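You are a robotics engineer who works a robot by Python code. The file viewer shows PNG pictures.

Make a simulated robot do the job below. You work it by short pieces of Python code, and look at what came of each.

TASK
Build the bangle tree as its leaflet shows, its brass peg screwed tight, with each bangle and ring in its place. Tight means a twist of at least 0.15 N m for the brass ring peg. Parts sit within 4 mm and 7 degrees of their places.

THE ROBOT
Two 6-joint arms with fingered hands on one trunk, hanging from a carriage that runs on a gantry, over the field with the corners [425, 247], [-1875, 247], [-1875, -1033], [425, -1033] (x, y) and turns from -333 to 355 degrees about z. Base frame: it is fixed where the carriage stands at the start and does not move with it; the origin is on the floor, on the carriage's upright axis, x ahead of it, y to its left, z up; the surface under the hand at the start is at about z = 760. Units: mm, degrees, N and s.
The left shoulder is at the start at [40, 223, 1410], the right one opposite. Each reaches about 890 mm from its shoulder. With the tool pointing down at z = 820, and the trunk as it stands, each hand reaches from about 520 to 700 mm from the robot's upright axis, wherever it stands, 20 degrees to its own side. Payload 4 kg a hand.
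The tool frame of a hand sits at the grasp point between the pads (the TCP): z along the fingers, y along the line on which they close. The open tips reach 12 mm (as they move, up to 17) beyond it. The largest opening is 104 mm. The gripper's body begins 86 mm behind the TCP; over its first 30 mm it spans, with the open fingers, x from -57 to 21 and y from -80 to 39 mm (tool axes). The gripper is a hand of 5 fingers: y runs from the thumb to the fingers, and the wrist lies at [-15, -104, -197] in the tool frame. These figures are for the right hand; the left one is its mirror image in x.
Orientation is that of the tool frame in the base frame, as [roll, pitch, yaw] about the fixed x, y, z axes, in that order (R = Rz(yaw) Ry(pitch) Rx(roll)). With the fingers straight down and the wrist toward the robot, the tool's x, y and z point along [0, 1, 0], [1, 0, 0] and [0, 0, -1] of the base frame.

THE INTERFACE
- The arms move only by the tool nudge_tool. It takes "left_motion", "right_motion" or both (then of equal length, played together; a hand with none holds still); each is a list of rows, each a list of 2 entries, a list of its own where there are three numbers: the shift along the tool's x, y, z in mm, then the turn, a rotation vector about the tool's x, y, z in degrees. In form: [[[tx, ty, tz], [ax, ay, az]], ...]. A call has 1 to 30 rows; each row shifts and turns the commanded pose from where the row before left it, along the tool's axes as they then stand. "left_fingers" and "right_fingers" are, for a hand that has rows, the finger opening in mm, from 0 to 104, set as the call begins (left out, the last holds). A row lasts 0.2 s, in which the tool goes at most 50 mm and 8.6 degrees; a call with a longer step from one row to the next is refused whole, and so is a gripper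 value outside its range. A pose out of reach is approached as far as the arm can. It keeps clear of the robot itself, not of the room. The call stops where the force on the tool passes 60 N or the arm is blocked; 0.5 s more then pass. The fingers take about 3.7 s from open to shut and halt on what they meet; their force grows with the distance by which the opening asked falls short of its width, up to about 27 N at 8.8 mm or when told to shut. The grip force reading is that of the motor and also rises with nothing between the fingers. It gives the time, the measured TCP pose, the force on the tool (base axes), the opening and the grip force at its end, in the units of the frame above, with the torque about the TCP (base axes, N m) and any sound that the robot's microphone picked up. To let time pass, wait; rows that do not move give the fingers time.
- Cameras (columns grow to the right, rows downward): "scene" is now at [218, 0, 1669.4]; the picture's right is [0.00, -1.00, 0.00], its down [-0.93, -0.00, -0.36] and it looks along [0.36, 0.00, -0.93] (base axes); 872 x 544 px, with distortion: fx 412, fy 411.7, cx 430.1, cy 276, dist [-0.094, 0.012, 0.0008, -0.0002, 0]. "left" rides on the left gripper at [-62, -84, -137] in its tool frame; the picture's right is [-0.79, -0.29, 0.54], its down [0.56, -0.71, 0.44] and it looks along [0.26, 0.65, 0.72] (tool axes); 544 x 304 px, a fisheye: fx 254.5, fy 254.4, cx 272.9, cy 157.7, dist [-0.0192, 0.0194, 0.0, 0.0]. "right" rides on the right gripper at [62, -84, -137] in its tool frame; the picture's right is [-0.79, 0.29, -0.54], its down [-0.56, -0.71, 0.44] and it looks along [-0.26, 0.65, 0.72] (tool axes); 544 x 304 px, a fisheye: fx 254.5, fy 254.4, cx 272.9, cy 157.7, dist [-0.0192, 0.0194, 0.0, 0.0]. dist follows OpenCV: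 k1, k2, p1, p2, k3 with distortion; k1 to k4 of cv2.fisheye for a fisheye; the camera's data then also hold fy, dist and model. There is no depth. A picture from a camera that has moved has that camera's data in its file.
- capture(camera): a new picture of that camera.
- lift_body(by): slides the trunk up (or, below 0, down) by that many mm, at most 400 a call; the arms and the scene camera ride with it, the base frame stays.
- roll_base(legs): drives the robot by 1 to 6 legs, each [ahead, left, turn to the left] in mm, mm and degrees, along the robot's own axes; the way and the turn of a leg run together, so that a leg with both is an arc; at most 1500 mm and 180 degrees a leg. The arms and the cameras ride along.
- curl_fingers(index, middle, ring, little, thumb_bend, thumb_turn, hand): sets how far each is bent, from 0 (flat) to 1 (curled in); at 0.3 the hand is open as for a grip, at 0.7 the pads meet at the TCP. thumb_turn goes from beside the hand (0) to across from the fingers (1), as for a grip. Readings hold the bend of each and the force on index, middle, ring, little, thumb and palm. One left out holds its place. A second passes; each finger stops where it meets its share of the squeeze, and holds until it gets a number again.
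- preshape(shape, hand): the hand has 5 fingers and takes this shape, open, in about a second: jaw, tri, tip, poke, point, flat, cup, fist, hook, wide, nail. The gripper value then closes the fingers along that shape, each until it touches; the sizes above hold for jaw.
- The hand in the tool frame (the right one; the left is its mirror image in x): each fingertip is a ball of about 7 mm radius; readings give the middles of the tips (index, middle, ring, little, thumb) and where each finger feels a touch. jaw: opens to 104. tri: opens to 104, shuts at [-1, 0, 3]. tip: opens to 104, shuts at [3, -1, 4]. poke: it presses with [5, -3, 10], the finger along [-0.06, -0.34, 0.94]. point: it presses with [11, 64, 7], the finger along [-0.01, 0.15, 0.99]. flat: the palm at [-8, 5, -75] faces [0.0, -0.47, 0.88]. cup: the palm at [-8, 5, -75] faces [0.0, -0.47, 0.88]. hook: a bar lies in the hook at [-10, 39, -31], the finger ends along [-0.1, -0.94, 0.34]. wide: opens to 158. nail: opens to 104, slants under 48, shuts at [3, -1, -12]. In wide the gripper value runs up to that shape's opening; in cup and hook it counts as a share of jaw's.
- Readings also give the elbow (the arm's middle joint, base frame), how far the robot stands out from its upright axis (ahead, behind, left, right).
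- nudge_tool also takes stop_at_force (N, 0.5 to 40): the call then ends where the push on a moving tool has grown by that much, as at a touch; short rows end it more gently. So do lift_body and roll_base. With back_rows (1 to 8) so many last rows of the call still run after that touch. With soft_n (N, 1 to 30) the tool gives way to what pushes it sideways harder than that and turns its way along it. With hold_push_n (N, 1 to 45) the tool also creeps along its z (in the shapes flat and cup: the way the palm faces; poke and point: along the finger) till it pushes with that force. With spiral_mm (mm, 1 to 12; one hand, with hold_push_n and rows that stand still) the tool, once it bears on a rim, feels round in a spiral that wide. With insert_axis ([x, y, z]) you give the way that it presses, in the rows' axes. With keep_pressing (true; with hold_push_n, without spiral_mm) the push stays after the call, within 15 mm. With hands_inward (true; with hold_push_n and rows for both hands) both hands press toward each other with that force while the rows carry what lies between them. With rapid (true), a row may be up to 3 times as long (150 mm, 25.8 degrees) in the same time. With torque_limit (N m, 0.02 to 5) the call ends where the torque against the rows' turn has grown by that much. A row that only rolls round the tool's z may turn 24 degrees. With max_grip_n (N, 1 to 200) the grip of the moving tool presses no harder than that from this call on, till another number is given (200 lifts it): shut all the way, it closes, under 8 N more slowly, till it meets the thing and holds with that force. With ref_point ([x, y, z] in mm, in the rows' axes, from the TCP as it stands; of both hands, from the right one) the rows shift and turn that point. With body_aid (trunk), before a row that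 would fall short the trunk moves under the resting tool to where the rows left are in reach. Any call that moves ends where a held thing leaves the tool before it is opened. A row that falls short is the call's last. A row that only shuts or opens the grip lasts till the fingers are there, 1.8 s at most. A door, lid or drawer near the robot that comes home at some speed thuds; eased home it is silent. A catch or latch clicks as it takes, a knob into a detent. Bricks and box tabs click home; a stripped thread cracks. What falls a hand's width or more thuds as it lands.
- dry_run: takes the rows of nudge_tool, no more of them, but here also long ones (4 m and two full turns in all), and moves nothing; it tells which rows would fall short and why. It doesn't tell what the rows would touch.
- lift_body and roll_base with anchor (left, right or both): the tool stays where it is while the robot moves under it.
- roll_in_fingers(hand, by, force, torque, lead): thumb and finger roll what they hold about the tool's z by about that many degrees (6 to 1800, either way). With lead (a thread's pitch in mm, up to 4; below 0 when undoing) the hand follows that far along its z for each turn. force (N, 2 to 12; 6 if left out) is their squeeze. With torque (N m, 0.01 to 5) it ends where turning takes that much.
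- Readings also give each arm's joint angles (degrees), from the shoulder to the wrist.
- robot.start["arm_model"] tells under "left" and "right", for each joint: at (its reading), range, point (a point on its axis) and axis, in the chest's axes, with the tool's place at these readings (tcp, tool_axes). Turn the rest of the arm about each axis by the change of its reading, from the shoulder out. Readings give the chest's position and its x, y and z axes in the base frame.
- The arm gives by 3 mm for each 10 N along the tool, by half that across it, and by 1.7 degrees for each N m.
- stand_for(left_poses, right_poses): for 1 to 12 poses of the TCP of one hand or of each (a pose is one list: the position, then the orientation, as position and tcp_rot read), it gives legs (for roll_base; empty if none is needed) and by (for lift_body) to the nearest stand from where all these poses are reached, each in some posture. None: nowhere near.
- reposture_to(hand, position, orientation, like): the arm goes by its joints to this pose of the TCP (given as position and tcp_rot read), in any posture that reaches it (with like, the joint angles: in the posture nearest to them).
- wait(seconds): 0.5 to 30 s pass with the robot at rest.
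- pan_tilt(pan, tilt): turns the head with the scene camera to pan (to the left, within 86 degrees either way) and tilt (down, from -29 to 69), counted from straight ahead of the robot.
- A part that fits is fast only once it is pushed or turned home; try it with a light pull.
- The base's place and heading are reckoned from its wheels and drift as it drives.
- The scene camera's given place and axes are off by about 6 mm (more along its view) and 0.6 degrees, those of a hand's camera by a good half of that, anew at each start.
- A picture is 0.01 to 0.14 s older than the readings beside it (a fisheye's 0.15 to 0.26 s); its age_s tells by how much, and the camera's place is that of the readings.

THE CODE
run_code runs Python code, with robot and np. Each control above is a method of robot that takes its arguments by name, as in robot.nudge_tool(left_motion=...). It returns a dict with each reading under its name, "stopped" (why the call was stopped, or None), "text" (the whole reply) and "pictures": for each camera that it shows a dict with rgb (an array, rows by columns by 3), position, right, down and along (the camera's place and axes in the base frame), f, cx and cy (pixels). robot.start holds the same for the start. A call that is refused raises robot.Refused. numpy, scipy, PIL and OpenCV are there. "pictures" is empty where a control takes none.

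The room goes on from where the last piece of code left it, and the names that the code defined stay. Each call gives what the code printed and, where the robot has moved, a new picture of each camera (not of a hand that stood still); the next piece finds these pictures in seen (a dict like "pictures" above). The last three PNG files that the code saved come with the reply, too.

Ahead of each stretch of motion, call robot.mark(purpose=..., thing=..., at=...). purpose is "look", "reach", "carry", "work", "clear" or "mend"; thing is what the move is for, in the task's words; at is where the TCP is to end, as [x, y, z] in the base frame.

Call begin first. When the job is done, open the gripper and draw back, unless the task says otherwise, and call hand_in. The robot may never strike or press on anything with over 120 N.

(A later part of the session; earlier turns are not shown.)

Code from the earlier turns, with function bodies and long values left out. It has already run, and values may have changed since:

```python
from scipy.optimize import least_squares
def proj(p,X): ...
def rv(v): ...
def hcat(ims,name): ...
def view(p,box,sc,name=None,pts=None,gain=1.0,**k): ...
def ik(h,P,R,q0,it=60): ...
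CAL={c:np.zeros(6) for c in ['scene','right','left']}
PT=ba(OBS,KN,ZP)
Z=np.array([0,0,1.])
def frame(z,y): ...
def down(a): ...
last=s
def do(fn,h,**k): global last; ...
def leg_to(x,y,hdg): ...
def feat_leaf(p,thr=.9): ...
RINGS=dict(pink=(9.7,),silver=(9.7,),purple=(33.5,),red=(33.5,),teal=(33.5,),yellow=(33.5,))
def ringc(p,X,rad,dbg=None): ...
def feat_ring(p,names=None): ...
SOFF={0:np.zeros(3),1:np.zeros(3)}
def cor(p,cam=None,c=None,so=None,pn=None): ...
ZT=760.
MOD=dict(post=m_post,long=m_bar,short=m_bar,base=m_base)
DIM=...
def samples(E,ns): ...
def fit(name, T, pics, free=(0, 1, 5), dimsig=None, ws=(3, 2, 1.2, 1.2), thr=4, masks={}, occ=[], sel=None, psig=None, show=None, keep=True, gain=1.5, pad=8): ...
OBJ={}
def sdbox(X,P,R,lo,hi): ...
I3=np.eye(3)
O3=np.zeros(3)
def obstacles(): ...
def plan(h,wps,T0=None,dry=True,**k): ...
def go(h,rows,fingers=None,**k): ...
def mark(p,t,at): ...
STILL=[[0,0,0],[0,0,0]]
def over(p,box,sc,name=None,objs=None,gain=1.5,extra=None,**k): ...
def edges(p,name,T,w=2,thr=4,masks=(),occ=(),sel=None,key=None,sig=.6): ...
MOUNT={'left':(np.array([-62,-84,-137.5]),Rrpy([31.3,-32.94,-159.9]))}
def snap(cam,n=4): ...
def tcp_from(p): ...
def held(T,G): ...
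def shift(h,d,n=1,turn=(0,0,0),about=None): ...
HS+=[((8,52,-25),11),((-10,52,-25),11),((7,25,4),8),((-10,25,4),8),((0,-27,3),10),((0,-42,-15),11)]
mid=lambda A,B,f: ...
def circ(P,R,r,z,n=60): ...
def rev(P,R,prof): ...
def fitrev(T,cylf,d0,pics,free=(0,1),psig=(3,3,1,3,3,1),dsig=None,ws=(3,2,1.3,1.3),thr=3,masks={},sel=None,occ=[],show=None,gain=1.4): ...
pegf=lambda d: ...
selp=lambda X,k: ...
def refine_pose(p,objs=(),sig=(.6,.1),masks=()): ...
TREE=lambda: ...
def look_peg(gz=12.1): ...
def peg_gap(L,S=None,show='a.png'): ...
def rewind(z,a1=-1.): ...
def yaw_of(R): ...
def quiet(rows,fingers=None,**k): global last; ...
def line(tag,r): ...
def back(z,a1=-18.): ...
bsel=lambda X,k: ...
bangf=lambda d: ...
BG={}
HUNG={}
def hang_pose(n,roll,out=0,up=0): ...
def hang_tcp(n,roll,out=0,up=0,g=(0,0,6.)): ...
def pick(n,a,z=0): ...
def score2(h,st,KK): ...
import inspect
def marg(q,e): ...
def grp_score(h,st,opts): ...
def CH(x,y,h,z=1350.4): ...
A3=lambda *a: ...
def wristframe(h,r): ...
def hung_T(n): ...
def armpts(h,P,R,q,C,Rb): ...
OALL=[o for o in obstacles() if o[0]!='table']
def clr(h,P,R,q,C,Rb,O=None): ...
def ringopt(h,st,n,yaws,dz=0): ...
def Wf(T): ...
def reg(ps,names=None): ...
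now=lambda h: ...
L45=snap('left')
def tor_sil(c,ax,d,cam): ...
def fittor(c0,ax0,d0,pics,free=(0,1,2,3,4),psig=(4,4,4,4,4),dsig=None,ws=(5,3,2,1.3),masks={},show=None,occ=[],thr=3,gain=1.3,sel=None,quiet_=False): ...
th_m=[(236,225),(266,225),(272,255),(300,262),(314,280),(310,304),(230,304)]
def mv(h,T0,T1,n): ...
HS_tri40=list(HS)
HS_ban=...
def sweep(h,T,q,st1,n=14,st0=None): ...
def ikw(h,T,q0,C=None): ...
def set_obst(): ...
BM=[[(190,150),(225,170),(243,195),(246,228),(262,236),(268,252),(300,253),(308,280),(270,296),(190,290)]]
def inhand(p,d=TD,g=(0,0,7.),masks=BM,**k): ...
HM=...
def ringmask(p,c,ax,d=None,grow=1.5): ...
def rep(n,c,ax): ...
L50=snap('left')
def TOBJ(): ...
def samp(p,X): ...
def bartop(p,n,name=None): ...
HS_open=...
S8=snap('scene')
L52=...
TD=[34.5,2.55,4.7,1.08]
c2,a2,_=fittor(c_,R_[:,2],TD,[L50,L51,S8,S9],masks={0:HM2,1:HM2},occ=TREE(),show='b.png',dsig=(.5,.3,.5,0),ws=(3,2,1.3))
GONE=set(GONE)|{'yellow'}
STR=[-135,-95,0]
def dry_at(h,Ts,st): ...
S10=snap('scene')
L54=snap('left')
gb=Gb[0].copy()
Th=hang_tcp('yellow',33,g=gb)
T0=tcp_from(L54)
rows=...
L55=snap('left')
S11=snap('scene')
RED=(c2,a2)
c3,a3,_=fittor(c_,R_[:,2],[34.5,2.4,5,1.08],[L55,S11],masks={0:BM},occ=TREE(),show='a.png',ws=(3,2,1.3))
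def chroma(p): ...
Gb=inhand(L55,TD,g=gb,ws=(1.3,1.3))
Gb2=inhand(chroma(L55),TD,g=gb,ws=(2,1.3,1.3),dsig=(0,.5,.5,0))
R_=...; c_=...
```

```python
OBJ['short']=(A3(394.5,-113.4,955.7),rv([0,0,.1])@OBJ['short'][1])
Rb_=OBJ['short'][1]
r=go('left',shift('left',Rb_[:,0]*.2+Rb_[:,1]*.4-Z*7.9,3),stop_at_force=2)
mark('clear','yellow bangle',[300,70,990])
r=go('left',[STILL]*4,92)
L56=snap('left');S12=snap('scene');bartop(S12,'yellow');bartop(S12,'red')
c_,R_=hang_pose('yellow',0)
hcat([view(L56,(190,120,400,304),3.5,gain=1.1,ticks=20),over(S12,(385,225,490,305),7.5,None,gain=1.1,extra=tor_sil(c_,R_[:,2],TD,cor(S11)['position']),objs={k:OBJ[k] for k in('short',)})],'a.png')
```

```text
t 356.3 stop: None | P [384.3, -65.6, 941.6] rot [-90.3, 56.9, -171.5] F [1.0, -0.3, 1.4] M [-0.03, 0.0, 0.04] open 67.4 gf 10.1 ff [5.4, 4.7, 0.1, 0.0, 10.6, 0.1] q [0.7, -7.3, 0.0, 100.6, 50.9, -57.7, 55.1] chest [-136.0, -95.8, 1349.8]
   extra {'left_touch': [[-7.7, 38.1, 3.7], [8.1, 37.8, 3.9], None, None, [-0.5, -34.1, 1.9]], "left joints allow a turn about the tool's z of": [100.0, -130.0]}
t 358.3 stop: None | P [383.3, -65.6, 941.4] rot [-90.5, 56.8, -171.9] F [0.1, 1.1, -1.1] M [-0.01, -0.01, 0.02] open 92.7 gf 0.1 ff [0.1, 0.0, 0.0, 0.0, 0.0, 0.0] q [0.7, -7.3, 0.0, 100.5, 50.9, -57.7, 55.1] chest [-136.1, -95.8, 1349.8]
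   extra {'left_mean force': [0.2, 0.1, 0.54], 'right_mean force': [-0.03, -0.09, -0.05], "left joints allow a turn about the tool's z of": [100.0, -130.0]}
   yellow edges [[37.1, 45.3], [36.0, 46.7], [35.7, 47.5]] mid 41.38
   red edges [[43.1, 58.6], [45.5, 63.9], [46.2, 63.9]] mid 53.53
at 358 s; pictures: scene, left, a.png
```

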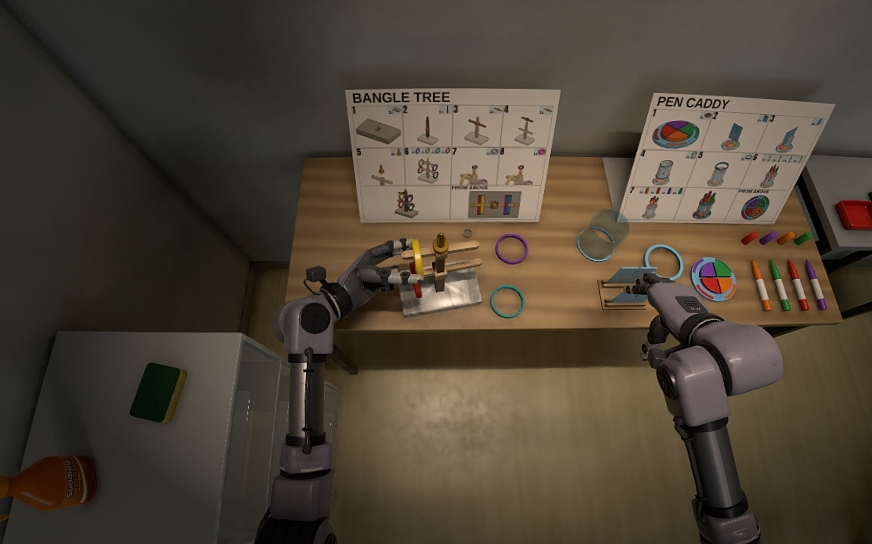

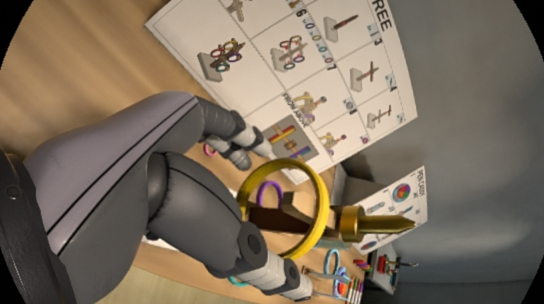

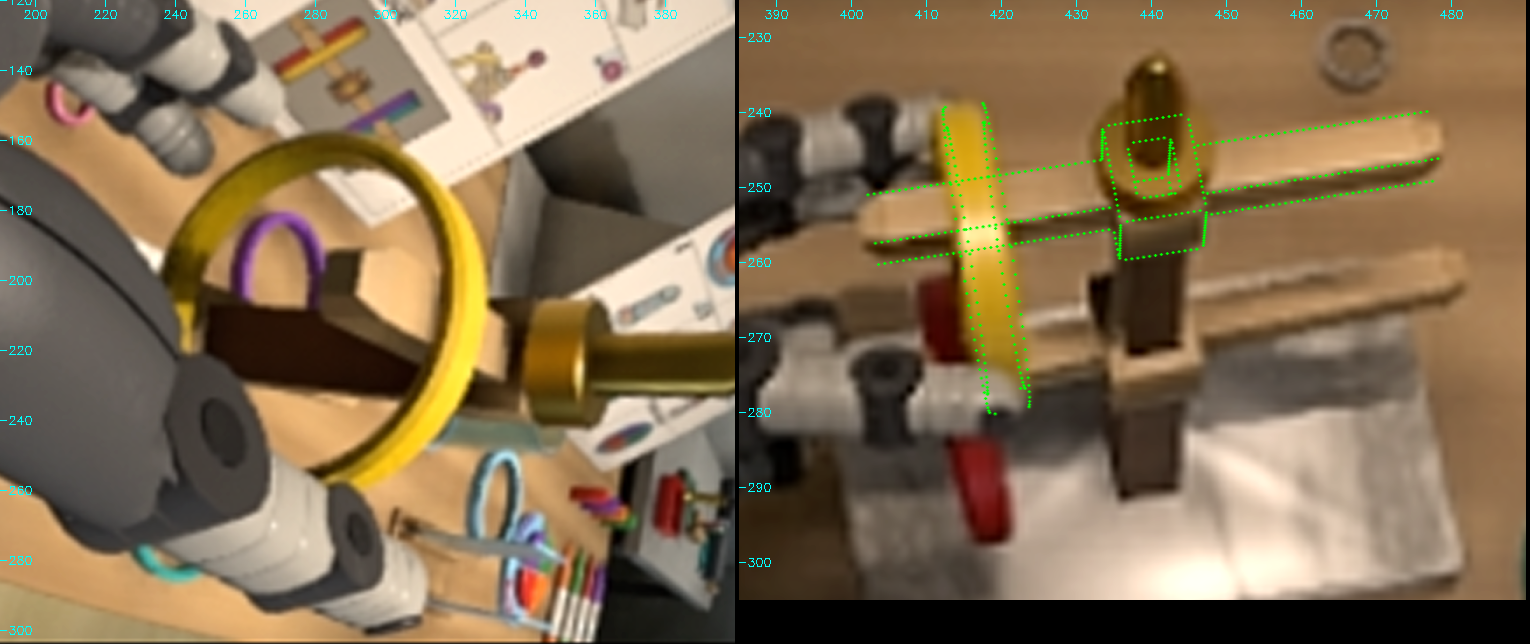

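```python
HUNG['yellow']=hung_T('yellow');set_obst()
HS_nail=HS_tri40[:11]+[((0,-46,-40),13),((9,48,-32),10),((8,40,-14),8),((5,23,-2),7),((-10,35,-45),10),((0,-23,-2),8),((0,-38,-14),10),((-45,7,-40),9),((-29,17,-29),9),((-10,18,-27),9)]
HS[:]=HS_nail
RP={'pink':A3(494.5,-118.4,ZT),'silver':A3(533.5,-181.8,ZT)}
def ringT(P,a,t): return P+Z*5.5,down(a)@rv([0,t,0])
print(ringT(O3,90,15)[1][:,2])
def handclr(h,T,O):
    sg=1 if h=='right' else -1;X=np.array([T[0]+T[1]@(np.array(c)*[sg,1,1]) for c,_ in HS]);rad=np.array([r for _,r in HS]);return min((round(float((sdbox(X,*o[1:])-rad).min())),o[0],int((sdbox(X,*o[1:])-rad).argmin())) for o in O)
CAND={}
for n in RP:
    print(n);CAND[n]=[]
    for a_ in (30,45,60,75,90,105,120):
        row=[(t,handclr('right',ringT(RP[n],a_,t),OALL)) for t in (-20,-10,0,10,20)];print('  ',a_,row);CAND[n]+=[(a_,t) for t,c in row if c[0]>=9]
res=[]
for x in (-60,-10,40):
  for y in (-380,-320,-260,-200,-140):
    for hg in (20,32,44):
        C,Rb=CH(x,y,hg);o=[]
        for n in RP:
            b=(-99,)
            for a_,t in CAND[n]:
                T=ringT(RP[n],a_,t);q,e=ik('right',Rb.T@(T[0]-C),Rb.T@T[1],[15,5,70,30,-70,-55],12);m=marg(q,e)-abs(t)*.1
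                if m<b[0]: continue
                c=clr('right',*T,q,C,Rb,OALL);m=min(m,(c[0]-6)-abs(t)*.1)
                if m>b[0]: b=(round(float(m),1),a_,t,np.round(q).astype(int).tolist(),c)
            o.append(b)
        res.append((min(a[0] for a in o),[x,y,hg],o))
res.sort(key=lambda a:-a[0])
for a_ in res[:16]: print(a_)
```

```text
[-0.26  0.   -0.97]
pink
   30 [(-20, (-42, 'post', 2)), (-10, (-55, 'purple', 2)), (0, (-45, 'short', 2)), (10, (-22, 'purple', 1)), (20, (-25, 'purple', 0))]
   45 [(-20, (-54, 'purple', 2)), (-10, (-51, 'short', 2)), (0, (-23, 'purple', 1)), (10, (-25, 'purple', 0)), (20, (-4, 'purple', 0))]
   60 [(-20, (-46, 'short', 2)), (-10, (-25, 'short', 2)), (0, (-16, 'purple', 0)), (10, (-3, 'purple', 0)), (20, (14, 'purple', 0))]
   75 [(-20, (-23, 'short', 2)), (-10, (-11, 'teal', 0)), (0, (1, 'long', 0)), (10, (16, 'long', 0)), (20, (17, 'leaf', 9))]
   90 [(-20, (-7, 'teal', 4)), (-10, (-10, 'long', 0)), (0, (7, 'long', 0)), (10, (26, 'leaf', 18)), (20, (17, 'leaf', 18))]
   105 [(-20, (3, 'teal', 4)), (-10, (13, 'long', 0)), (0, (27, 'base', 12)), (10, (29, 'leaf', 18)), (20, (12, 'leaf', 2))]
   120 [(-20, (6, 'base', 12)), (-10, (11, 'base', 12)), (0, (17, 'base', 12)), (10, (22, 'base', 13)), (20, (-3, 'leaf', 2))]
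silver
   30 [(-20, (-39, 'short', 2)), (-10, (-13, 'teal', 0)), (0, (-3, 'purple', 0)), (10, (2, 'leaf', 12)), (20, (-1, 'leaf', 12))]
   45 [(-20, (-22, 'teal', 0)), (-10, (-12, 'long', 0)), (0, (5, 'long', 0)), (10, (1, 'leaf', 18)), (20, (-7, 'leaf', 9))]
   60 [(-20, (-13, 'long', 0)), (-10, (-1, 'long', 0)), (0, (4, 'leaf', 18)), (10, (-5, 'leaf', 18)), (20, (-9, 'leaf', 9))]
   75 [(-20, (19, 'long', 0)), (-10, (12, 'leaf', 18)), (0, (2, 'leaf', 18)), (10, (-8, 'leaf', 18)), (20, (-12, 'leaf', 7))]
   90 [(-20, (23, 'leaf', 18)), (-10, (12, 'leaf', 18)), (0, (2, 'leaf', 18)), (10, (-8, 'leaf', 18)), (20, (-12, 'leaf', 7))]
   105 [(-20, (20, 'leaf', 16)), (-10, (15, 'leaf', 18)), (0, (5, 'leaf', 18)), (10, (-5, 'leaf', 18)), (20, (-22, 'leaf', 2))]
   120 [(-20, (14, 'leaf', 17)), (-10, (12, 'leaf', 17)), (0, (10, 'leaf', 18)), (10, (-7, 'leaf', 2)), (20, (-37, 'leaf', 2))]
(15.0, [-60, -320, 44], [(19.3, 105, 0, [23, 7, 63, 41, -72, -71], (26, 'purple', 26)), (15.0, 90, -20, [6, 10, 82, 29, -51, -61], (23, 'leaf', 18))])
(15.0, [-60, -260, 44], [(22.0, 105, 10, [23, 14, 61, 51, -80, -70], (29, 'leaf', 18)), (15.0, 90, -20, [-1, 17, 88, 36, -50, -61], (23, 'leaf', 18))])
(15.0, [-60, -200, 32], [(18.5, 90, 10, [23, 8, 63, 45, -77, -64], (26, 'short', 24)), (15.0, 90, -20, [6, 11, 83, 38, -57, -74], (23, 'leaf', 18))])
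(15.0, [-60, -200, 44], [(22.0, 105, 10, [15, 21, 69, 58, -81, -69], (29, 'leaf', 18)), (15.0, 90, -20, [-8, 25, 92, 44, -46, -61], (23, 'leaf', 18))])
(15.0, [-60, -140, 32], [(15.0, 90, 10, [17, 14, 69, 51, -79, -64], (22, 'short', 24)), (15.0, 90, -20, [1, 20, 86, 47, -55, -75], (23, 'leaf', 18))])
(15.0, [-10, -320, 44], [(16.5, 105, 10, [21, 6, 66, 43, -79, -65], (29, 'leaf', 18)), (15.0, 90, -20, [0, 5, 90, 23, -52, -59], (23, 'leaf', 18))])
(15.0, [-10, -260, 44], [(22.0, 105, 10, [14, 12, 75, 49, -81, -64], (29, 'leaf', 18)), (15.0, 90, -20, [-8, 13, 96, 30, -50, -58], (23, 'leaf', 18))])
(15.0, [-10, -200, 32], [(16.1, 90, 10, [13, 5, 77, 42, -79, -59], (26, 'short', 24)), (15.0, 90, -20, [-2, 9, 93, 34, -57, -72], (23, 'leaf', 18))])
(15.0, [-10, -200, 44], [(22.0, 105, 10, [7, 19, 82, 56, -81, -64], (29, 'leaf', 18)), (15.0, 90, -20, [-15, 22, 100, 38, -45, -57], (23, 'leaf', 18))])
(15.0, [-10, -140, 32], [(18.0, 90, 10, [8, 13, 82, 49, -80, -60], (25, 'short', 24)), (15.0, 90, -20, [-7, 18, 96, 43, -54, -72], (23, 'leaf', 18))])
(15.0, [40, -260, 44], [(19.1, 105, 10, [6, 8, 86, 45, -82, -60], (29, 'leaf', 18)), (15.0, 90, -20, [-14, 8, 102, 25, -50, -57], (23, 'leaf', 18))])
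(15.0, [40, -200, 44], [(22.0, 105, 10, [-1, 16, 92, 53, -81, -60], (29, 'leaf', 18)), (15.0, 90, -20, [-21, 17, 106, 32, -45, -55], (23, 'leaf', 18))])
(15.0, [40, -140, 32], [(19.0, 90, 10, [0, 10, 92, 46, -80, -57], (26, 'leaf', 18)), (15.0, 90, -20, [-15, 15, 103, 39, -54, -70], (23, 'leaf', 18))])
(13.2, [-60, -380, 44], [(14.3, 90, 10, [33, 3, 46, 40, -64, -57], (26, 'leaf', 18)), (13.2, 90, -20, [13, 3, 74, 23, -50, -61], (23, 'leaf', 18))])
(13.2, [-60, -140, 44], [(22.0, 105, 10, [9, 28, 74, 66, -80, -71], (29, 'leaf', 18)), (13.2, 90, -20, [-16, 34, 94, 54, -40, -62], (23, 'leaf', 18))])
(12.9, [40, -200, 32], [(12.9, 90, 10, [6, 2, 87, 38, -81, -57], (26, 'leaf', 18)), (14.8, 90, -20, [-9, 5, 100, 30, -57, -71], (23, 'leaf', 18))])
at 358 s; pictures: none, as the robot has not moved
```

```python
HS[:]=HS_open
T0=tcp_from(L56)
rows=plan('left',[(T0[0]-T0[1][:,2]*22+Z*3,T0[1],12),(T0[0]-T0[1][:,2]*62+Z*10,T0[1],25),(A3(295,75,985),T0[1])],T0=T0)
r=go('left',rows)
Tp=pick('teal',25)
mark('reach','teal bangle',Tp[0])
r=do('preshape','right',shape='tri',hand='right');print(r['right_fingertips'])
L57=snap('left');S13=snap('scene');R3=snap('right');bartop(S13,'yellow');bartop(S13,'red');print(ringc(S13,PT['teal'],33.5),ringc(R3,PT['teal'],33.5))
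T0=now('right')
rows=plan('right',[(A3(345,-295,850),Tp[1]),(Tp[0]+Z*36,Tp[1],25)],T0=T0)
```

```text
rows 9
   0 [384. -66. 941.] [  1.  -7. 100.  51. -58.  55.] err 0.0 dq 0
   4 [377. -23. 948.] [ -1.   0. 104.  57. -58.  58.] err 0.0 dq 3
   8 [301.  69. 982.] [-15.  24. 119.  73. -48.  65.] err 0.0 dq 6
   9 [295.  75. 985.] [-16.  26. 120.  75. -46.  66.] err 0.0 dq 2
  clear {'post': (39, 0, 15), 'long': (12, 0, 18), 'short': (26, 0, 11), 'peg': (42, 0, 16), 'red': (12, 0, 15), 'yellow': (-2, 1, 15)}
  dry: every row is in reach
left fingertips at the last pose, as now bent (base frame): [[344.0, 78.0, 964.0], [333.0, 77.0, 947.0], [266.0, 127.0, 966.0], [253.0, 131.0, 955.0], [250.0, 64.0, 1014.0]]
t 360.5 stop: None | P [295.0, 76.1, 985.8] rot [-90.5, 56.8, -171.8] F [0.4, -0.1, -0.9] M [0.0, -0.05, 0.0] open 92.7 gf 0.1 ff [0.0, 0.0, 0.0, 0.1, 0.1, 0.0] q [-16.7, 26.4, 0.0, 120.6, 74.4, -45.9, 66.0] chest [-136.1, -95.8, 1349.8]
   extra {"left joints allow a turn about the tool's z of": [150.0, -110.0]}
t 361.4 stop: None | P [269.4, -456.0, 943.6] rot [179.9, 0.0, 89.3] F [-0.4, -1.4, -0.2] M [-0.02, 0.04, -0.03] open 103.9 gf 0.1 ff [0.0, 0.0, 0.0, 0.1, 0.0, 0.1] q [-12.9, 28.7, 0.0, 127.5, 18.7, -74.7, 17.6] chest [-136.1, -95.8, 1349.8]
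[[11.3, 57.9, 3.3], [-10.6, 58.6, 3.6], [-25.6, -7.9, -51.6], [-41.7, -9.8, -57.1], [0.2, -58.6, 1.9]]
   yellow edges [[37.1, 45.3], [35.9, 46.8], [35.8, 47.4]] mid 41.38
   red edges [[45.4, 55.2], [45.3, 55.4], [45.5, 55.4]] mid 50.37
[ 365.28 -261.46  767.06] [ 365.71 -262.5   767.06]
rows 10
   0 [ 270. -456.  944.] [-13.  29. 127.  19. -74.  18.] err 0.0 dq 0
   4 [ 312. -367.  892.] [ -3.   5. 116.  13. -76. -11.] err 0.0 dq 8
   8 [ 357. -275.  824.] [  4.  -9.  96.   8. -67. -29.] err 0.0 dq 5
   10 [ 365. -262.  808.] [  6. -10.  91.   7. -64. -29.] err 0.0 dq 1
  clear {'table': (35, 10, 16), 'base': (30, 10, 14), 'long': (33, 10, 8)}
  dry: every row is in reach
right fingertips at the last pose, as now bent (base frame): [[412.0, -227.0, 805.0], [422.0, -246.0, 804.0], [368.0, -289.0, 859.0], [373.0, -304.0, 865.0], [311.0, -287.0, 807.0]]
at 361 s; pictures: scene, left
```

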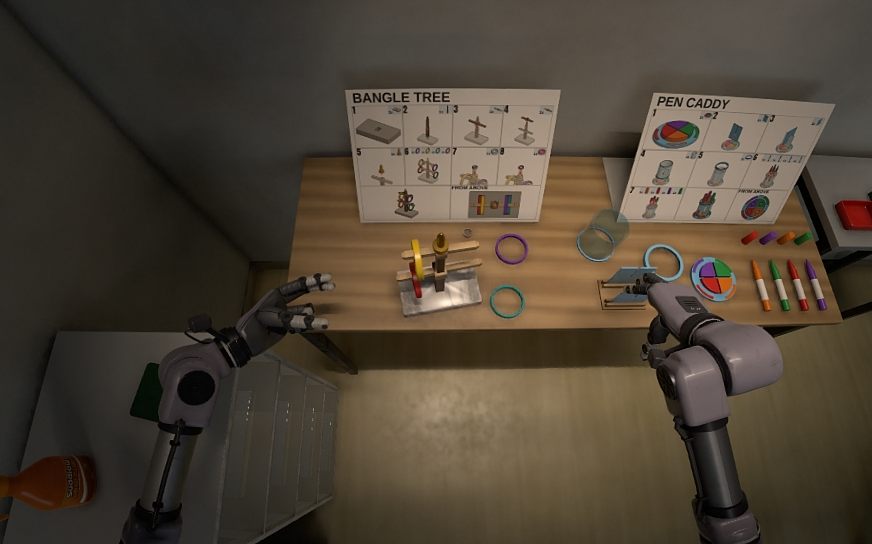

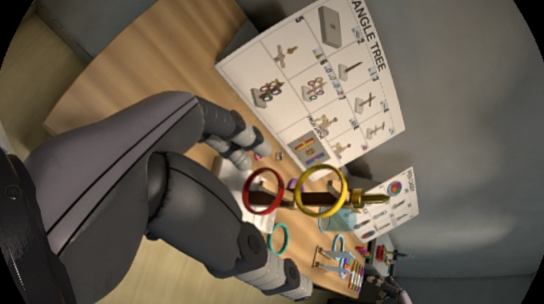

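```python
Tp=pick('teal',28)
rows=plan('right',[(A3(345,-297,848),Tp[1]),(Tp[0]+Z*36,Tp[1],25)],T0=now('right'))
r=go('right',rows+[STILL]*2,88);R4=snap('right');print(last['right_fingertips'])
mir=lambda ms:[[(2*272.9-a,b) for a,b in m] for m in ms]
a=fittor(BG['teal'][0]+Z*5,Z,TD,[R4],(0,1),masks={0:mir([th_m])},show='a.png');print(tcp_from(R4)[0])
over(R4,(0,0,544,304),2.8,'b.png',gain=1.3,ticks=20)
```

```text
rows 10
   0 [ 270. -456.  944.] [-13.  29. 127.  19. -74.  18.] err 0.0 dq 0
   4 [ 312. -368.  891.] [ -3.   6. 116.  15. -76. -13.] err 0.0 dq 9
   8 [ 357. -275.  823.] [  5.  -8.  96.  11. -68. -31.] err 0.0 dq 5
   10 [ 365. -262.  808.] [  6.  -9.  91.   9. -65. -32.] err 0.0 dq 1
  clear {'table': (35, 10, 16), 'base': (28, 10, 14), 'long': (32, 10, 8)}
  dry: every row is in reach
right fingertips at the last pose, as now bent (base frame): [[411.0, -225.0, 805.0], [421.0, -243.0, 804.0], [370.0, -288.0, 859.0], [376.0, -303.0, 865.0], [312.0, -289.0, 806.0]]
t 364.0 stop: None | P [366.9, -261.0, 809.8] rot [-179.8, 0.1, 117.9] F [-0.3, 0.1, 1.3] M [0.0, 0.03, -0.01] open 88.7 gf 0.1 ff [0.0, 0.0, 0.0, 0.0, 0.0, 0.0] q [6.3, -9.6, 0.0, 91.2, 8.8, -65.4, -31.8] chest [-136.0, -95.9, 1349.8]
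   extra {'left_mean force': [0.09, 0.01, 0.05], 'right_mean force': [0.0, -0.17, -0.19], "right joints allow a turn about the tool's z of": [0.0, -120.0]}
[[9.7, 50.5, 4.5], [-9.3, 51.4, 4.2], [-25.9, -7.0, -55.0], [-41.5, -9.3, -62.0], [-0.2, -52.1, 2.3]]
tor c [ 367.25 -263.04  765.61] axis [0.0, 0.0, 1.0] dims [34.5   2.55  4.7   1.08] n [115] med 0.14 sd [0.07 0.07]
[ 367.26 -261.85  809.2 ]
at 364 s; pictures: scene, right, a.png, b.png
```

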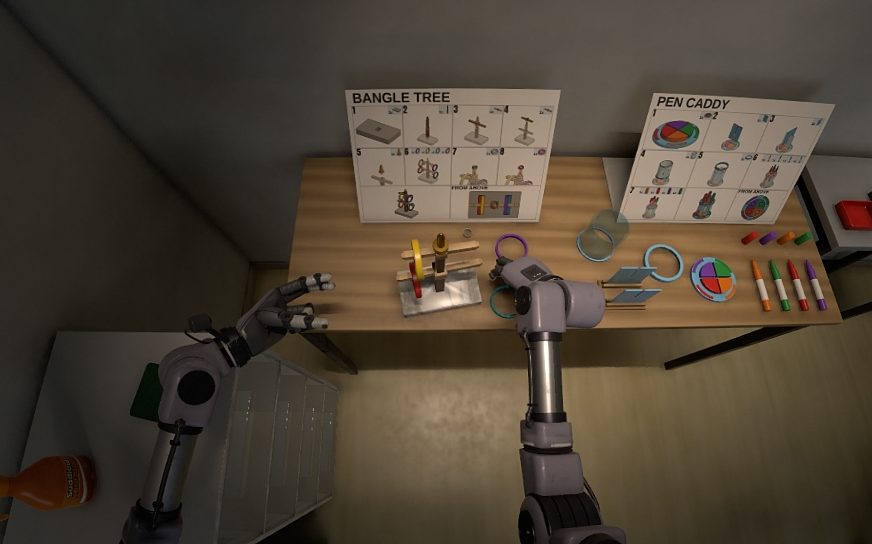

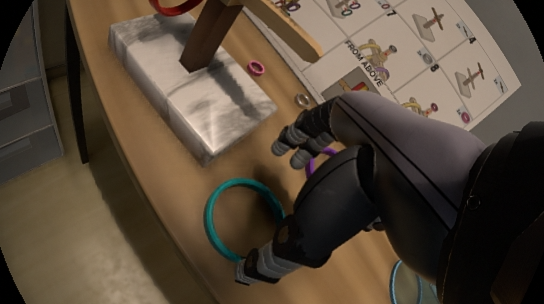

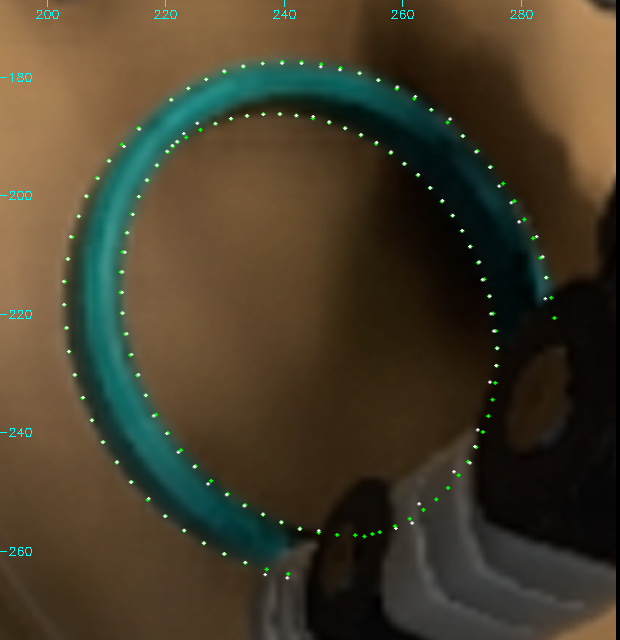

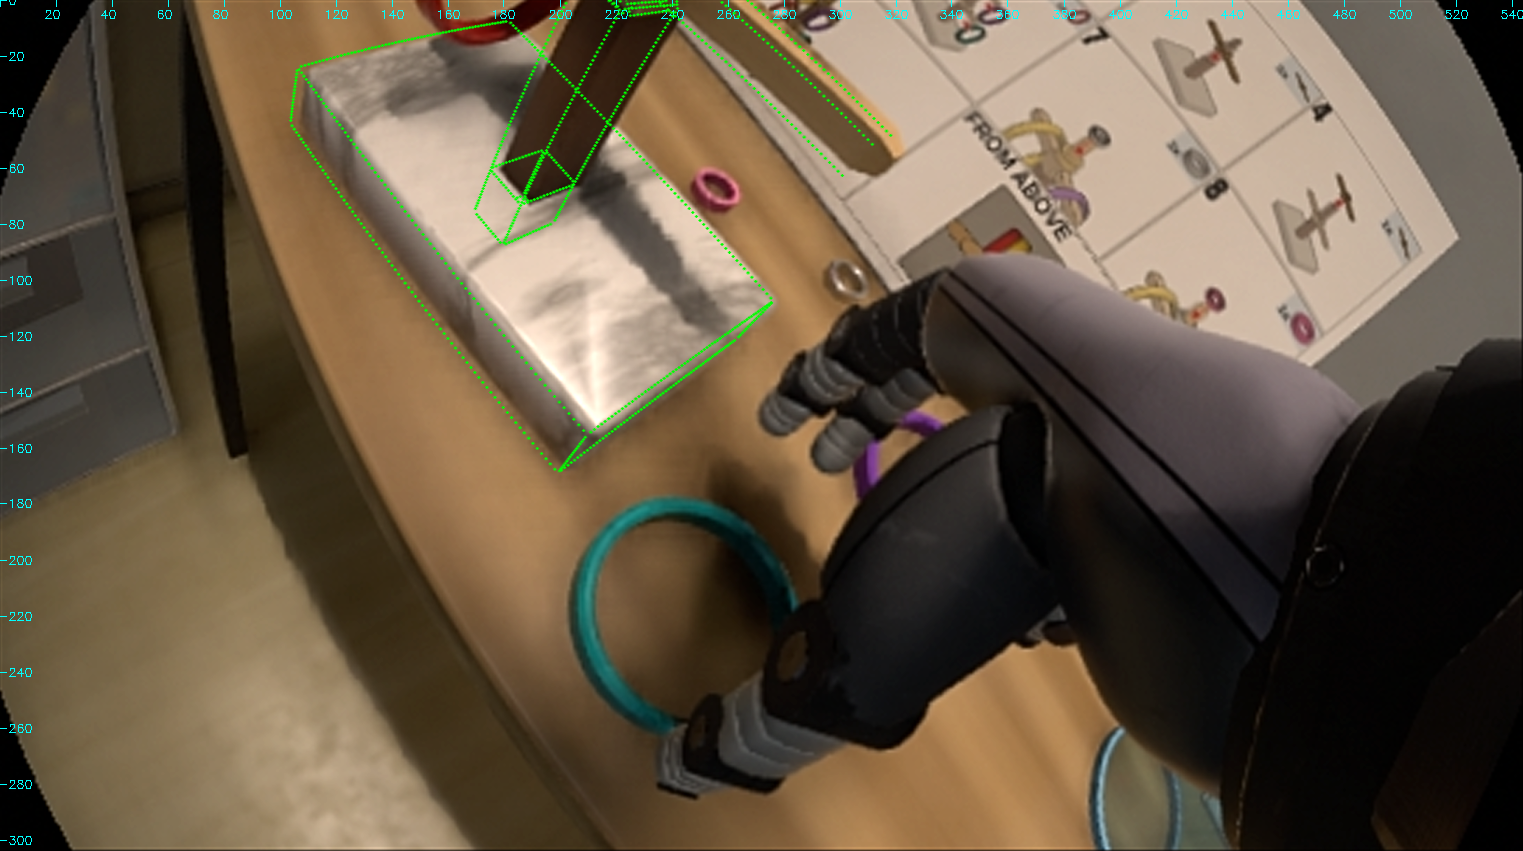

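```python
RHM=[[(544,118),(485,145),(440,112),(345,88),(300,108),(268,148),(290,172),(305,175),(290,210),(275,225),(272,245),(250,248),(232,262),(232,288),(290,304),(544,304)]]
RCAL=[];CALR0=CAL['right'].copy()
def calr(new=None):
    if new: RCAL.append(new)
    for w in (3,2,1.3):
        D=[]
        for p,masks,extra in RCAL:
            ob=[o for o in feat_leaf(p)+feat_ring(p,[n for n in p.setdefault('rings',[n for n in RINGS if n not in GONE and n!='silver'])]) if o[1] in PT];em=[]
            for n,T,oc in TOBJ()+[('base',OBJ['base'],TREE())]:
                for e in edges(p,n,T,w,masks=masks,occ=oc,sel=lambda Xl,X:X[:,2]>ZT+1.5): em.append((T[0]+samples(MOD[n](DIM[n])[0],e['ns'])[0][e['i']]@T[1].T,e))
            D.append((p,np.array([PT[o[1]] for o in ob]+[e[0] for e in extra]),np.array([o[2] for o in ob]+[e[1] for e in extra]),em))
        def res(x):
            r=[(x[:6]-CALR0)/[2,2,3,.25,.25,.25]]
            for k,(p,X,uv,em) in enumerate(D):
                pn=x[6+6*k:12+6*k];pc=cor(p,c=x[:6],pn=pn);r.append(pn/([.5]*3+[.1]*3))
                if len(X): r.append(((proj(pc,X)-uv)/.25).ravel())
                for Xe,e in em: r.append(((proj(pc,Xe)-e['uv'])*e['n']).sum(1)*e['w']*.6)
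            return np.concatenate(r)
        o=least_squares(res,np.r_[CAL['right'],np.ravel([d[0].get('pn',np.zeros(6)) for d in D])],loss='soft_l1',f_scale=3)
        CAL['right']=o.x[:6]
        for k,d in enumerate(D): d[0]['pn']=o.x[6+6*k:12+6*k]
    print('CAL right',CALR0,'->',CAL['right'],'med',np.median(np.abs(o.fun)).round(2))
    for d in D: print('   ',len(d[1]),sum(len(e[0]) for e in d[3]),d[0]['pn'])
def hmask(p): return sum([ringmask(p,hang_pose(n,0)[0],hang_pose(n,0)[1][:,2],grow=2.5) for n in HUNG],[])
RCAL.append((R3,RHM+hmask(R3),[]))
calr((R4,RHM+hmask(R4),[(BG['teal'][0]+Z*5,proj(cor(R4),a[0])[0])]*3))
a=fittor(BG['teal'][0]+Z*5,Z,TD,[R4],(0,1),masks={0:RHM});print(tcp_from(R4)[0],last['right_position'])
fittor(BG['teal'][0]+Z*5,Z,TD,[R4],(0,1,2),masks={0:RHM})
over(R4,(80,0,400,304),3,'b.png',gain=1.8,ticks=20,extra=np.array([tcp_from(R4)[0]+tcp_from(R4)[1]@np.array(t) for t in last['right_fingertips']]))
```

```text
CAL right [-1.05  1.53 -6.63 -0.42 -0.4   0.24] -> [-3.39  2.88 -7.18 -0.25 -0.32  0.36] med 0.37
    7 162 [ 0.22  0.33 -0.23 -0.05  0.03  0.04]
    19 154 [-0.36 -0.25  0.21  0.08 -0.01 -0.02]
tor c [ 364.87 -261.9   765.61] axis [0.0, 0.0, 1.0] dims [34.5   2.55  4.7   1.08] n [97] med 0.16 sd [0.07 0.07]
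[ 367.37 -261.22  809.01] [366.9, -261.0, 809.8]
tor c [ 365.18 -261.83  764.98] axis [0.0, 0.0, 1.0] dims [34.5   2.55  4.7   1.08] n [97] med 0.13 sd [0.23 0.09 0.45]
at 364 s; pictures: b.png
```

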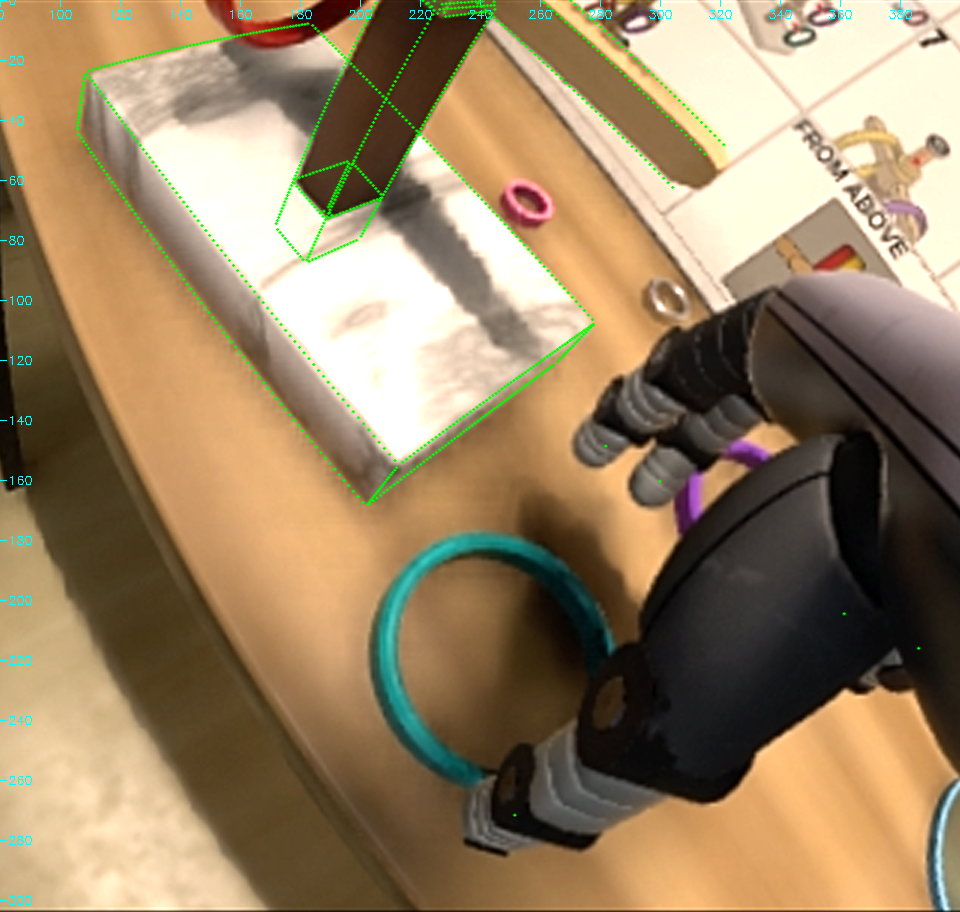

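```python
def tipc(p,idx=(0,1,4),r_=(7.2,7.2,0,0,8.5)):
    T=tcp_from(p);pc=cor(p);o=[]
    for i in idx:
        c=T[0]+T[1]@np.array(p['r'][p['cam']+'_fingertips'][i]);o.append(circ(c,frame(c-pc['position'],Z+[.1,.2,0]),r_[i],0,30))
    return np.vstack(o)
hcat([over(R4,(215,110,335,300),4.2,None,{},gain=1.8,ticks=20,extra=tipc(R4)),over(L45,(211,110,331,300),4.2,None,{},gain=1.3,ticks=20,extra=tipc(L45))[:,::-1].copy(),over(L52,(211,110,331,300),4.2,None,{},gain=1.3,ticks=20,extra=tipc(L52))[:,::-1].copy()],'a.png');print(CAL['left'])
```

```text
[ 5.53 -1.38  4.93 -0.79 -0.08  0.41]
at 364 s; pictures: a.png
```

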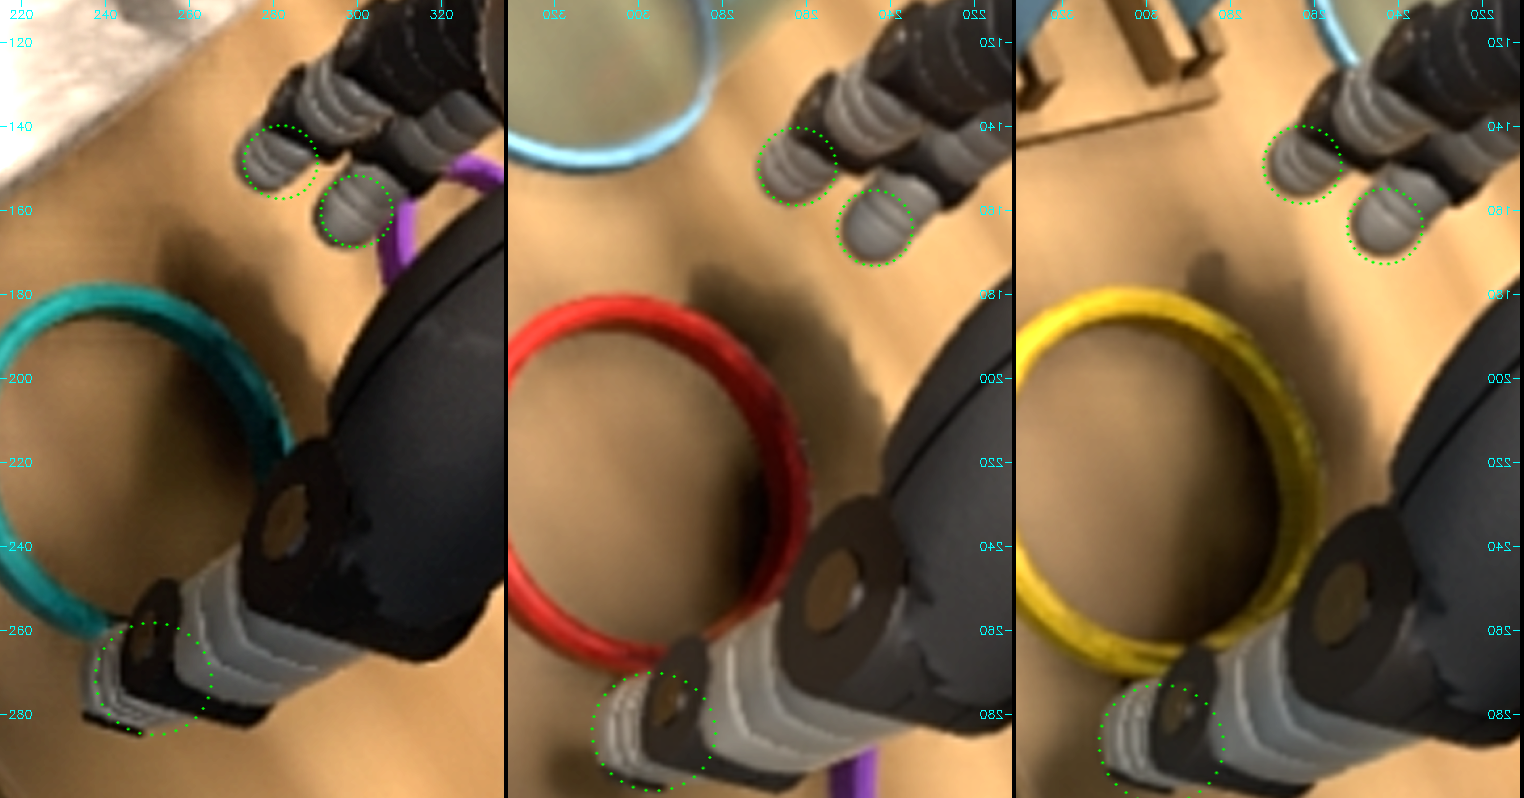

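```python
TIPOBS=[(np.array(R4['r']['right_fingertips'])[[0,1,4]],np.array([(279.7,148.0),(298.2,160.5),(248.2,271.8)]))]
def projtool(p,X,c):
    h=p['cam'];q=dict(p);R=MOUNT[h][1]@rv(c[3:]);q['position']=MOUNT[h][0]+MOUNT[h][1]@c[:3];q['right'],q['down'],q['along']=R.T;return proj(q,X)
src=inspect.getsource(calr).replace("r=[(x[:6]-CALR0)/[2,2,3,.25,.25,.25]]","r=[(x[:6]-CALR0)/[2,2,3,.25,.25,.25]]+[((projtool(R4,X,x[:6])-uv)/.35).ravel() for X,uv in TIPOBS]").replace("[.5]*3+[.1]*3","[1.]*3+[.18]*3")
exec(src);calr()
a=fittor(BG['teal'][0]+Z*5,Z,TD,[R4],(0,1),masks={0:RHM});T0=tcp_from(R4);print(T0[0],projtool(R4,TIPOBS[0][0],CAL['right'])-TIPOBS[0][1])
T1=(np.r_[a[0][:2],ZT+12.0],down(28))
r=go('right',mv('right',T0,T1,8),stop_at_force=3)
if not r['stopped']:
    r=go('right',[STILL]*5,0,max_grip_n=10);print(r['right_fingertips'])
R5=snap('right');view(R5,(150,80,380,304),4,'a.png',gain=1.8,ticks=20)
```

```text
CAL right [-1.05  1.53 -6.63 -0.42 -0.4   0.24] -> [-1.72  3.06 -6.53 -0.23 -0.33  0.28] med 0.34
    7 164 [-0.52  0.55 -0.75 -0.04 -0.07  0.11]
    19 162 [-2.11 -0.08 -0.41  0.12 -0.01  0.06]
tor c [ 364.75 -261.96  765.61] axis [0.0, 0.0, 1.0] dims [34.5   2.55  4.7   1.08] n [96] med 0.16 sd [0.07 0.07]
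[ 365.82 -260.3   808.45] [[ 0.1   0.39]
 [-0.25 -0.31]
 [ 0.27 -0.08]]
t 366.0 stop: None | P [364.0, -262.5, 772.5] rot [-179.8, 0.1, 117.9] F [0.2, -0.4, -0.2] M [0.04, -0.04, 0.01] open 88.2 gf 0.1 ff [0.0, 0.4, 0.1, 0.1, 0.0, 0.0] q [6.2, -8.4, 0.0, 84.6, 10.6, -58.8, -33.1] chest [-136.1, -95.8, 1349.8]
   extra {'right_touch': [None, [-9.6, 51.9, 11.6], None, None, None], "right joints allow a turn about the tool's z of": [10.0, -100.0]}
t 368.4 stop: None | P [363.9, -262.5, 772.4] rot [-179.7, 0.1, 117.9] F [1.1, -0.2, 0.1] M [-0.01, -0.01, 0.0] open 66.5 gf 9.9 ff [5.6, 4.4, 0.1, 0.0, 10.2, 0.1] q [6.2, -8.4, 0.0, 84.6, 10.6, -58.9, -33.1] chest [-136.1, -95.9, 1349.8]
   extra {'left_mean force': [-0.07, -0.02, -0.01], 'right_mean force': [-0.09, 0.04, 0.41], 'right_touch': [[8.5, 34.1, 4.1], [-9.4, 35.6, 3.2], None, None, [0.7, -37.7, 3.6]], "right joints allow a turn about the tool's z of": [10.0, -100.0]}
[[9.4, 38.4, 4.3], [-10.3, 38.8, 4.1], [-26.5, -6.0, -64.7], [-42.2, -8.5, -69.5], [-1.0, -43.4, 3.1]]
at 368 s; pictures: scene, right, a.png
```

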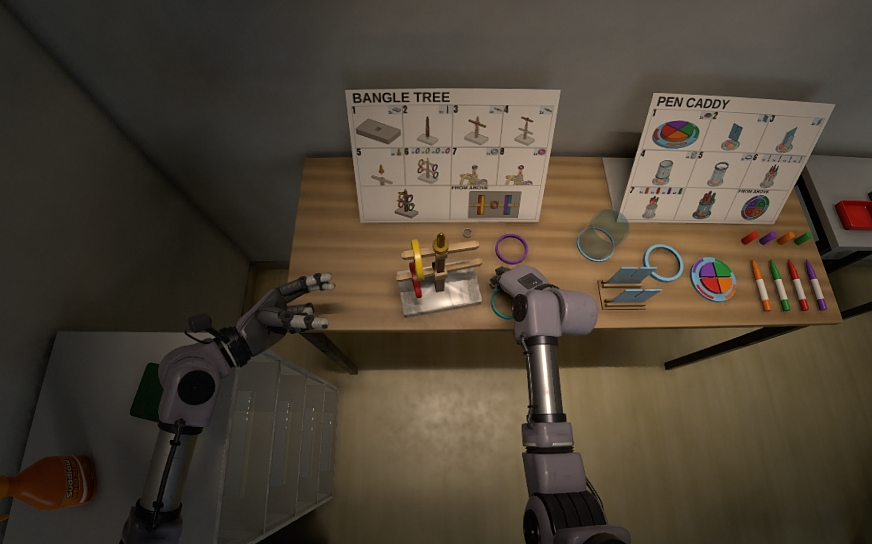

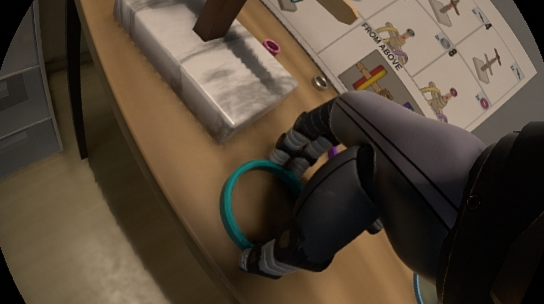

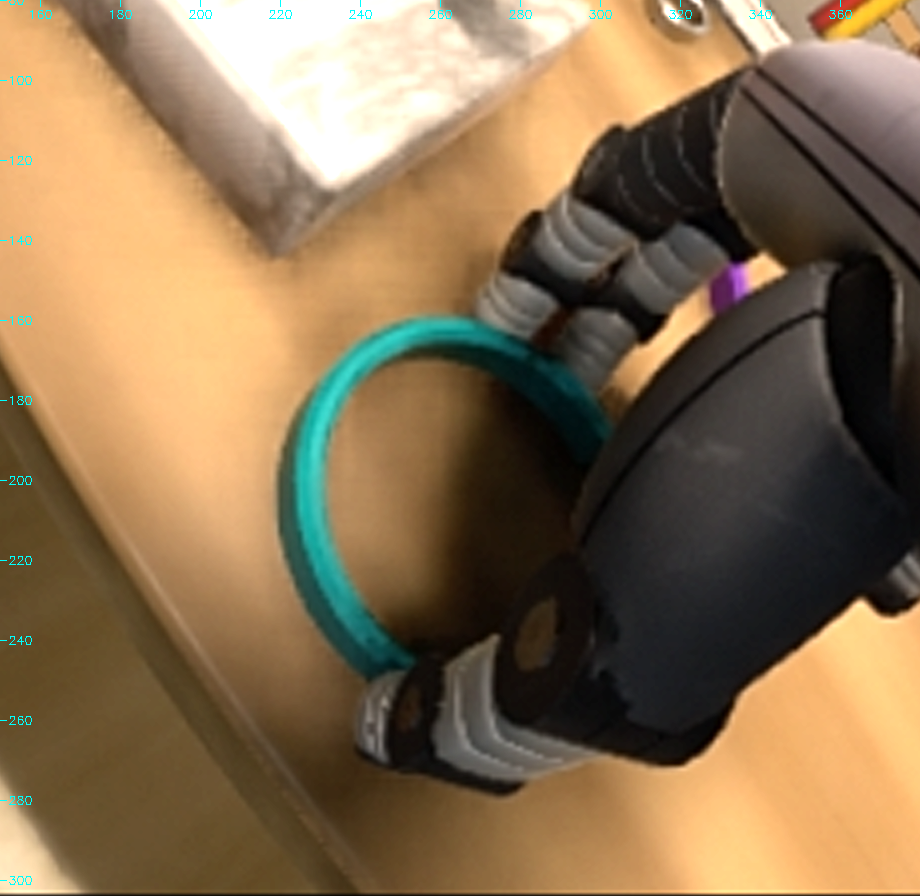

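```python
RBM=[[(360,140),(330,152),(304,186),(293,212),(278,225),(273,243),(252,242),(237,252),(236,275),(290,290),(360,280)]]
Gb=inhand(R5,TD,masks=RBM,show='a.png');gb=Gb[0].copy();GONE=set(GONE)|{'teal'}
HS[:]=HS_ban
Th=hang_tcp('teal',36,g=gb);T0=now('right')
rows=plan('right',[(T0[0]+[2,-5,32],T0[1],14),(A3(392,-264,858),mid(T0[1],Th[1],.6)),hang_tcp('teal',36,62,20,gb),(*hang_tcp('teal',36,25,18,gb),18),(*hang_tcp('teal',36,0.5,7,gb),12)],T0=T0)
def ringclr(path,g,skip=()):
    mn={}
    for i,(P,R) in enumerate(path):
        X=circ(P+R@g,R,34.5,0,48)
        for o in obstacles():
            d=(sdbox(X,*o[1:])-5).min()
            if d<mn.get(o[0],(50,))[0]: mn[o[0]]=(round(float(d)),i)
    print('  ring clear',mn)
def topath(T,rows):
    o=[T]
    for d,a_ in rows: P,R=o[-1];o.append((P+R@np.array(d),R@rv(a_)))
    return o
ringclr(topath(T0,rows),gb)
```

```text
tor c [ 364.03 -264.94  763.58] axis [0.008, 0.008, -1.0] dims [34.5   2.55  4.7   1.08] n [82] med 0.14 sd [0.49 0.11 0.77 0.39 0.48]
   in hand [-1.03 -0.98  8.22] [0.26 0.92]
rows 22
   0 [ 365. -263.  772.] [  7.  -8.  84.  10. -59. -33.] err 0.0 dq 0
   4 [ 369. -267.  808.] [  8.  -7.  89.  14. -68. -27.] err 0.0 dq 4
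   8 [ 382. -266.  836.] [ 16.   3.  83.  36. -77.  -5.] err 0.0 dq 6
   12 [ 396. -259.  859.] [ 22.   9.  71.  59. -79.  12.] err 0.0 dq 5
   16 [ 416. -233.  869.] [ 28.  10.  53.  77. -76.  22.] err 0.0 dq 4
   20 [ 410. -181.  863.] [ 25.   5.  55.  76. -72.  27.] err 0.0 dq 1
   22 [ 408. -170.  858.] [ 25.   4.  55.  75. -71.  26.] err 0.0 dq 0
  clear {'table': (0, 0, 16), 'base': (21, 22, 13), 'post': (44, 22, 16), 'long': (17, 22, 11), 'short': (64, 19, 16), 'tube': (52, 17, 2), 'plates': (32, 17, 2)}
  dry: every row is in reach
right fingertips at the last pose, as now bent (base frame): [[441.0, -159.0, 843.0], [430.0, -161.0, 828.0], [399.0, -239.0, 840.0], [390.0, -245.0, 829.0], [371.0, -176.0, 884.0]]
  ring clear {'table': (-2, 0), 'base': (19, 0), 'long': (4, 22), 'post': (38, 22)}
at 368 s; pictures: scene, a.png
```

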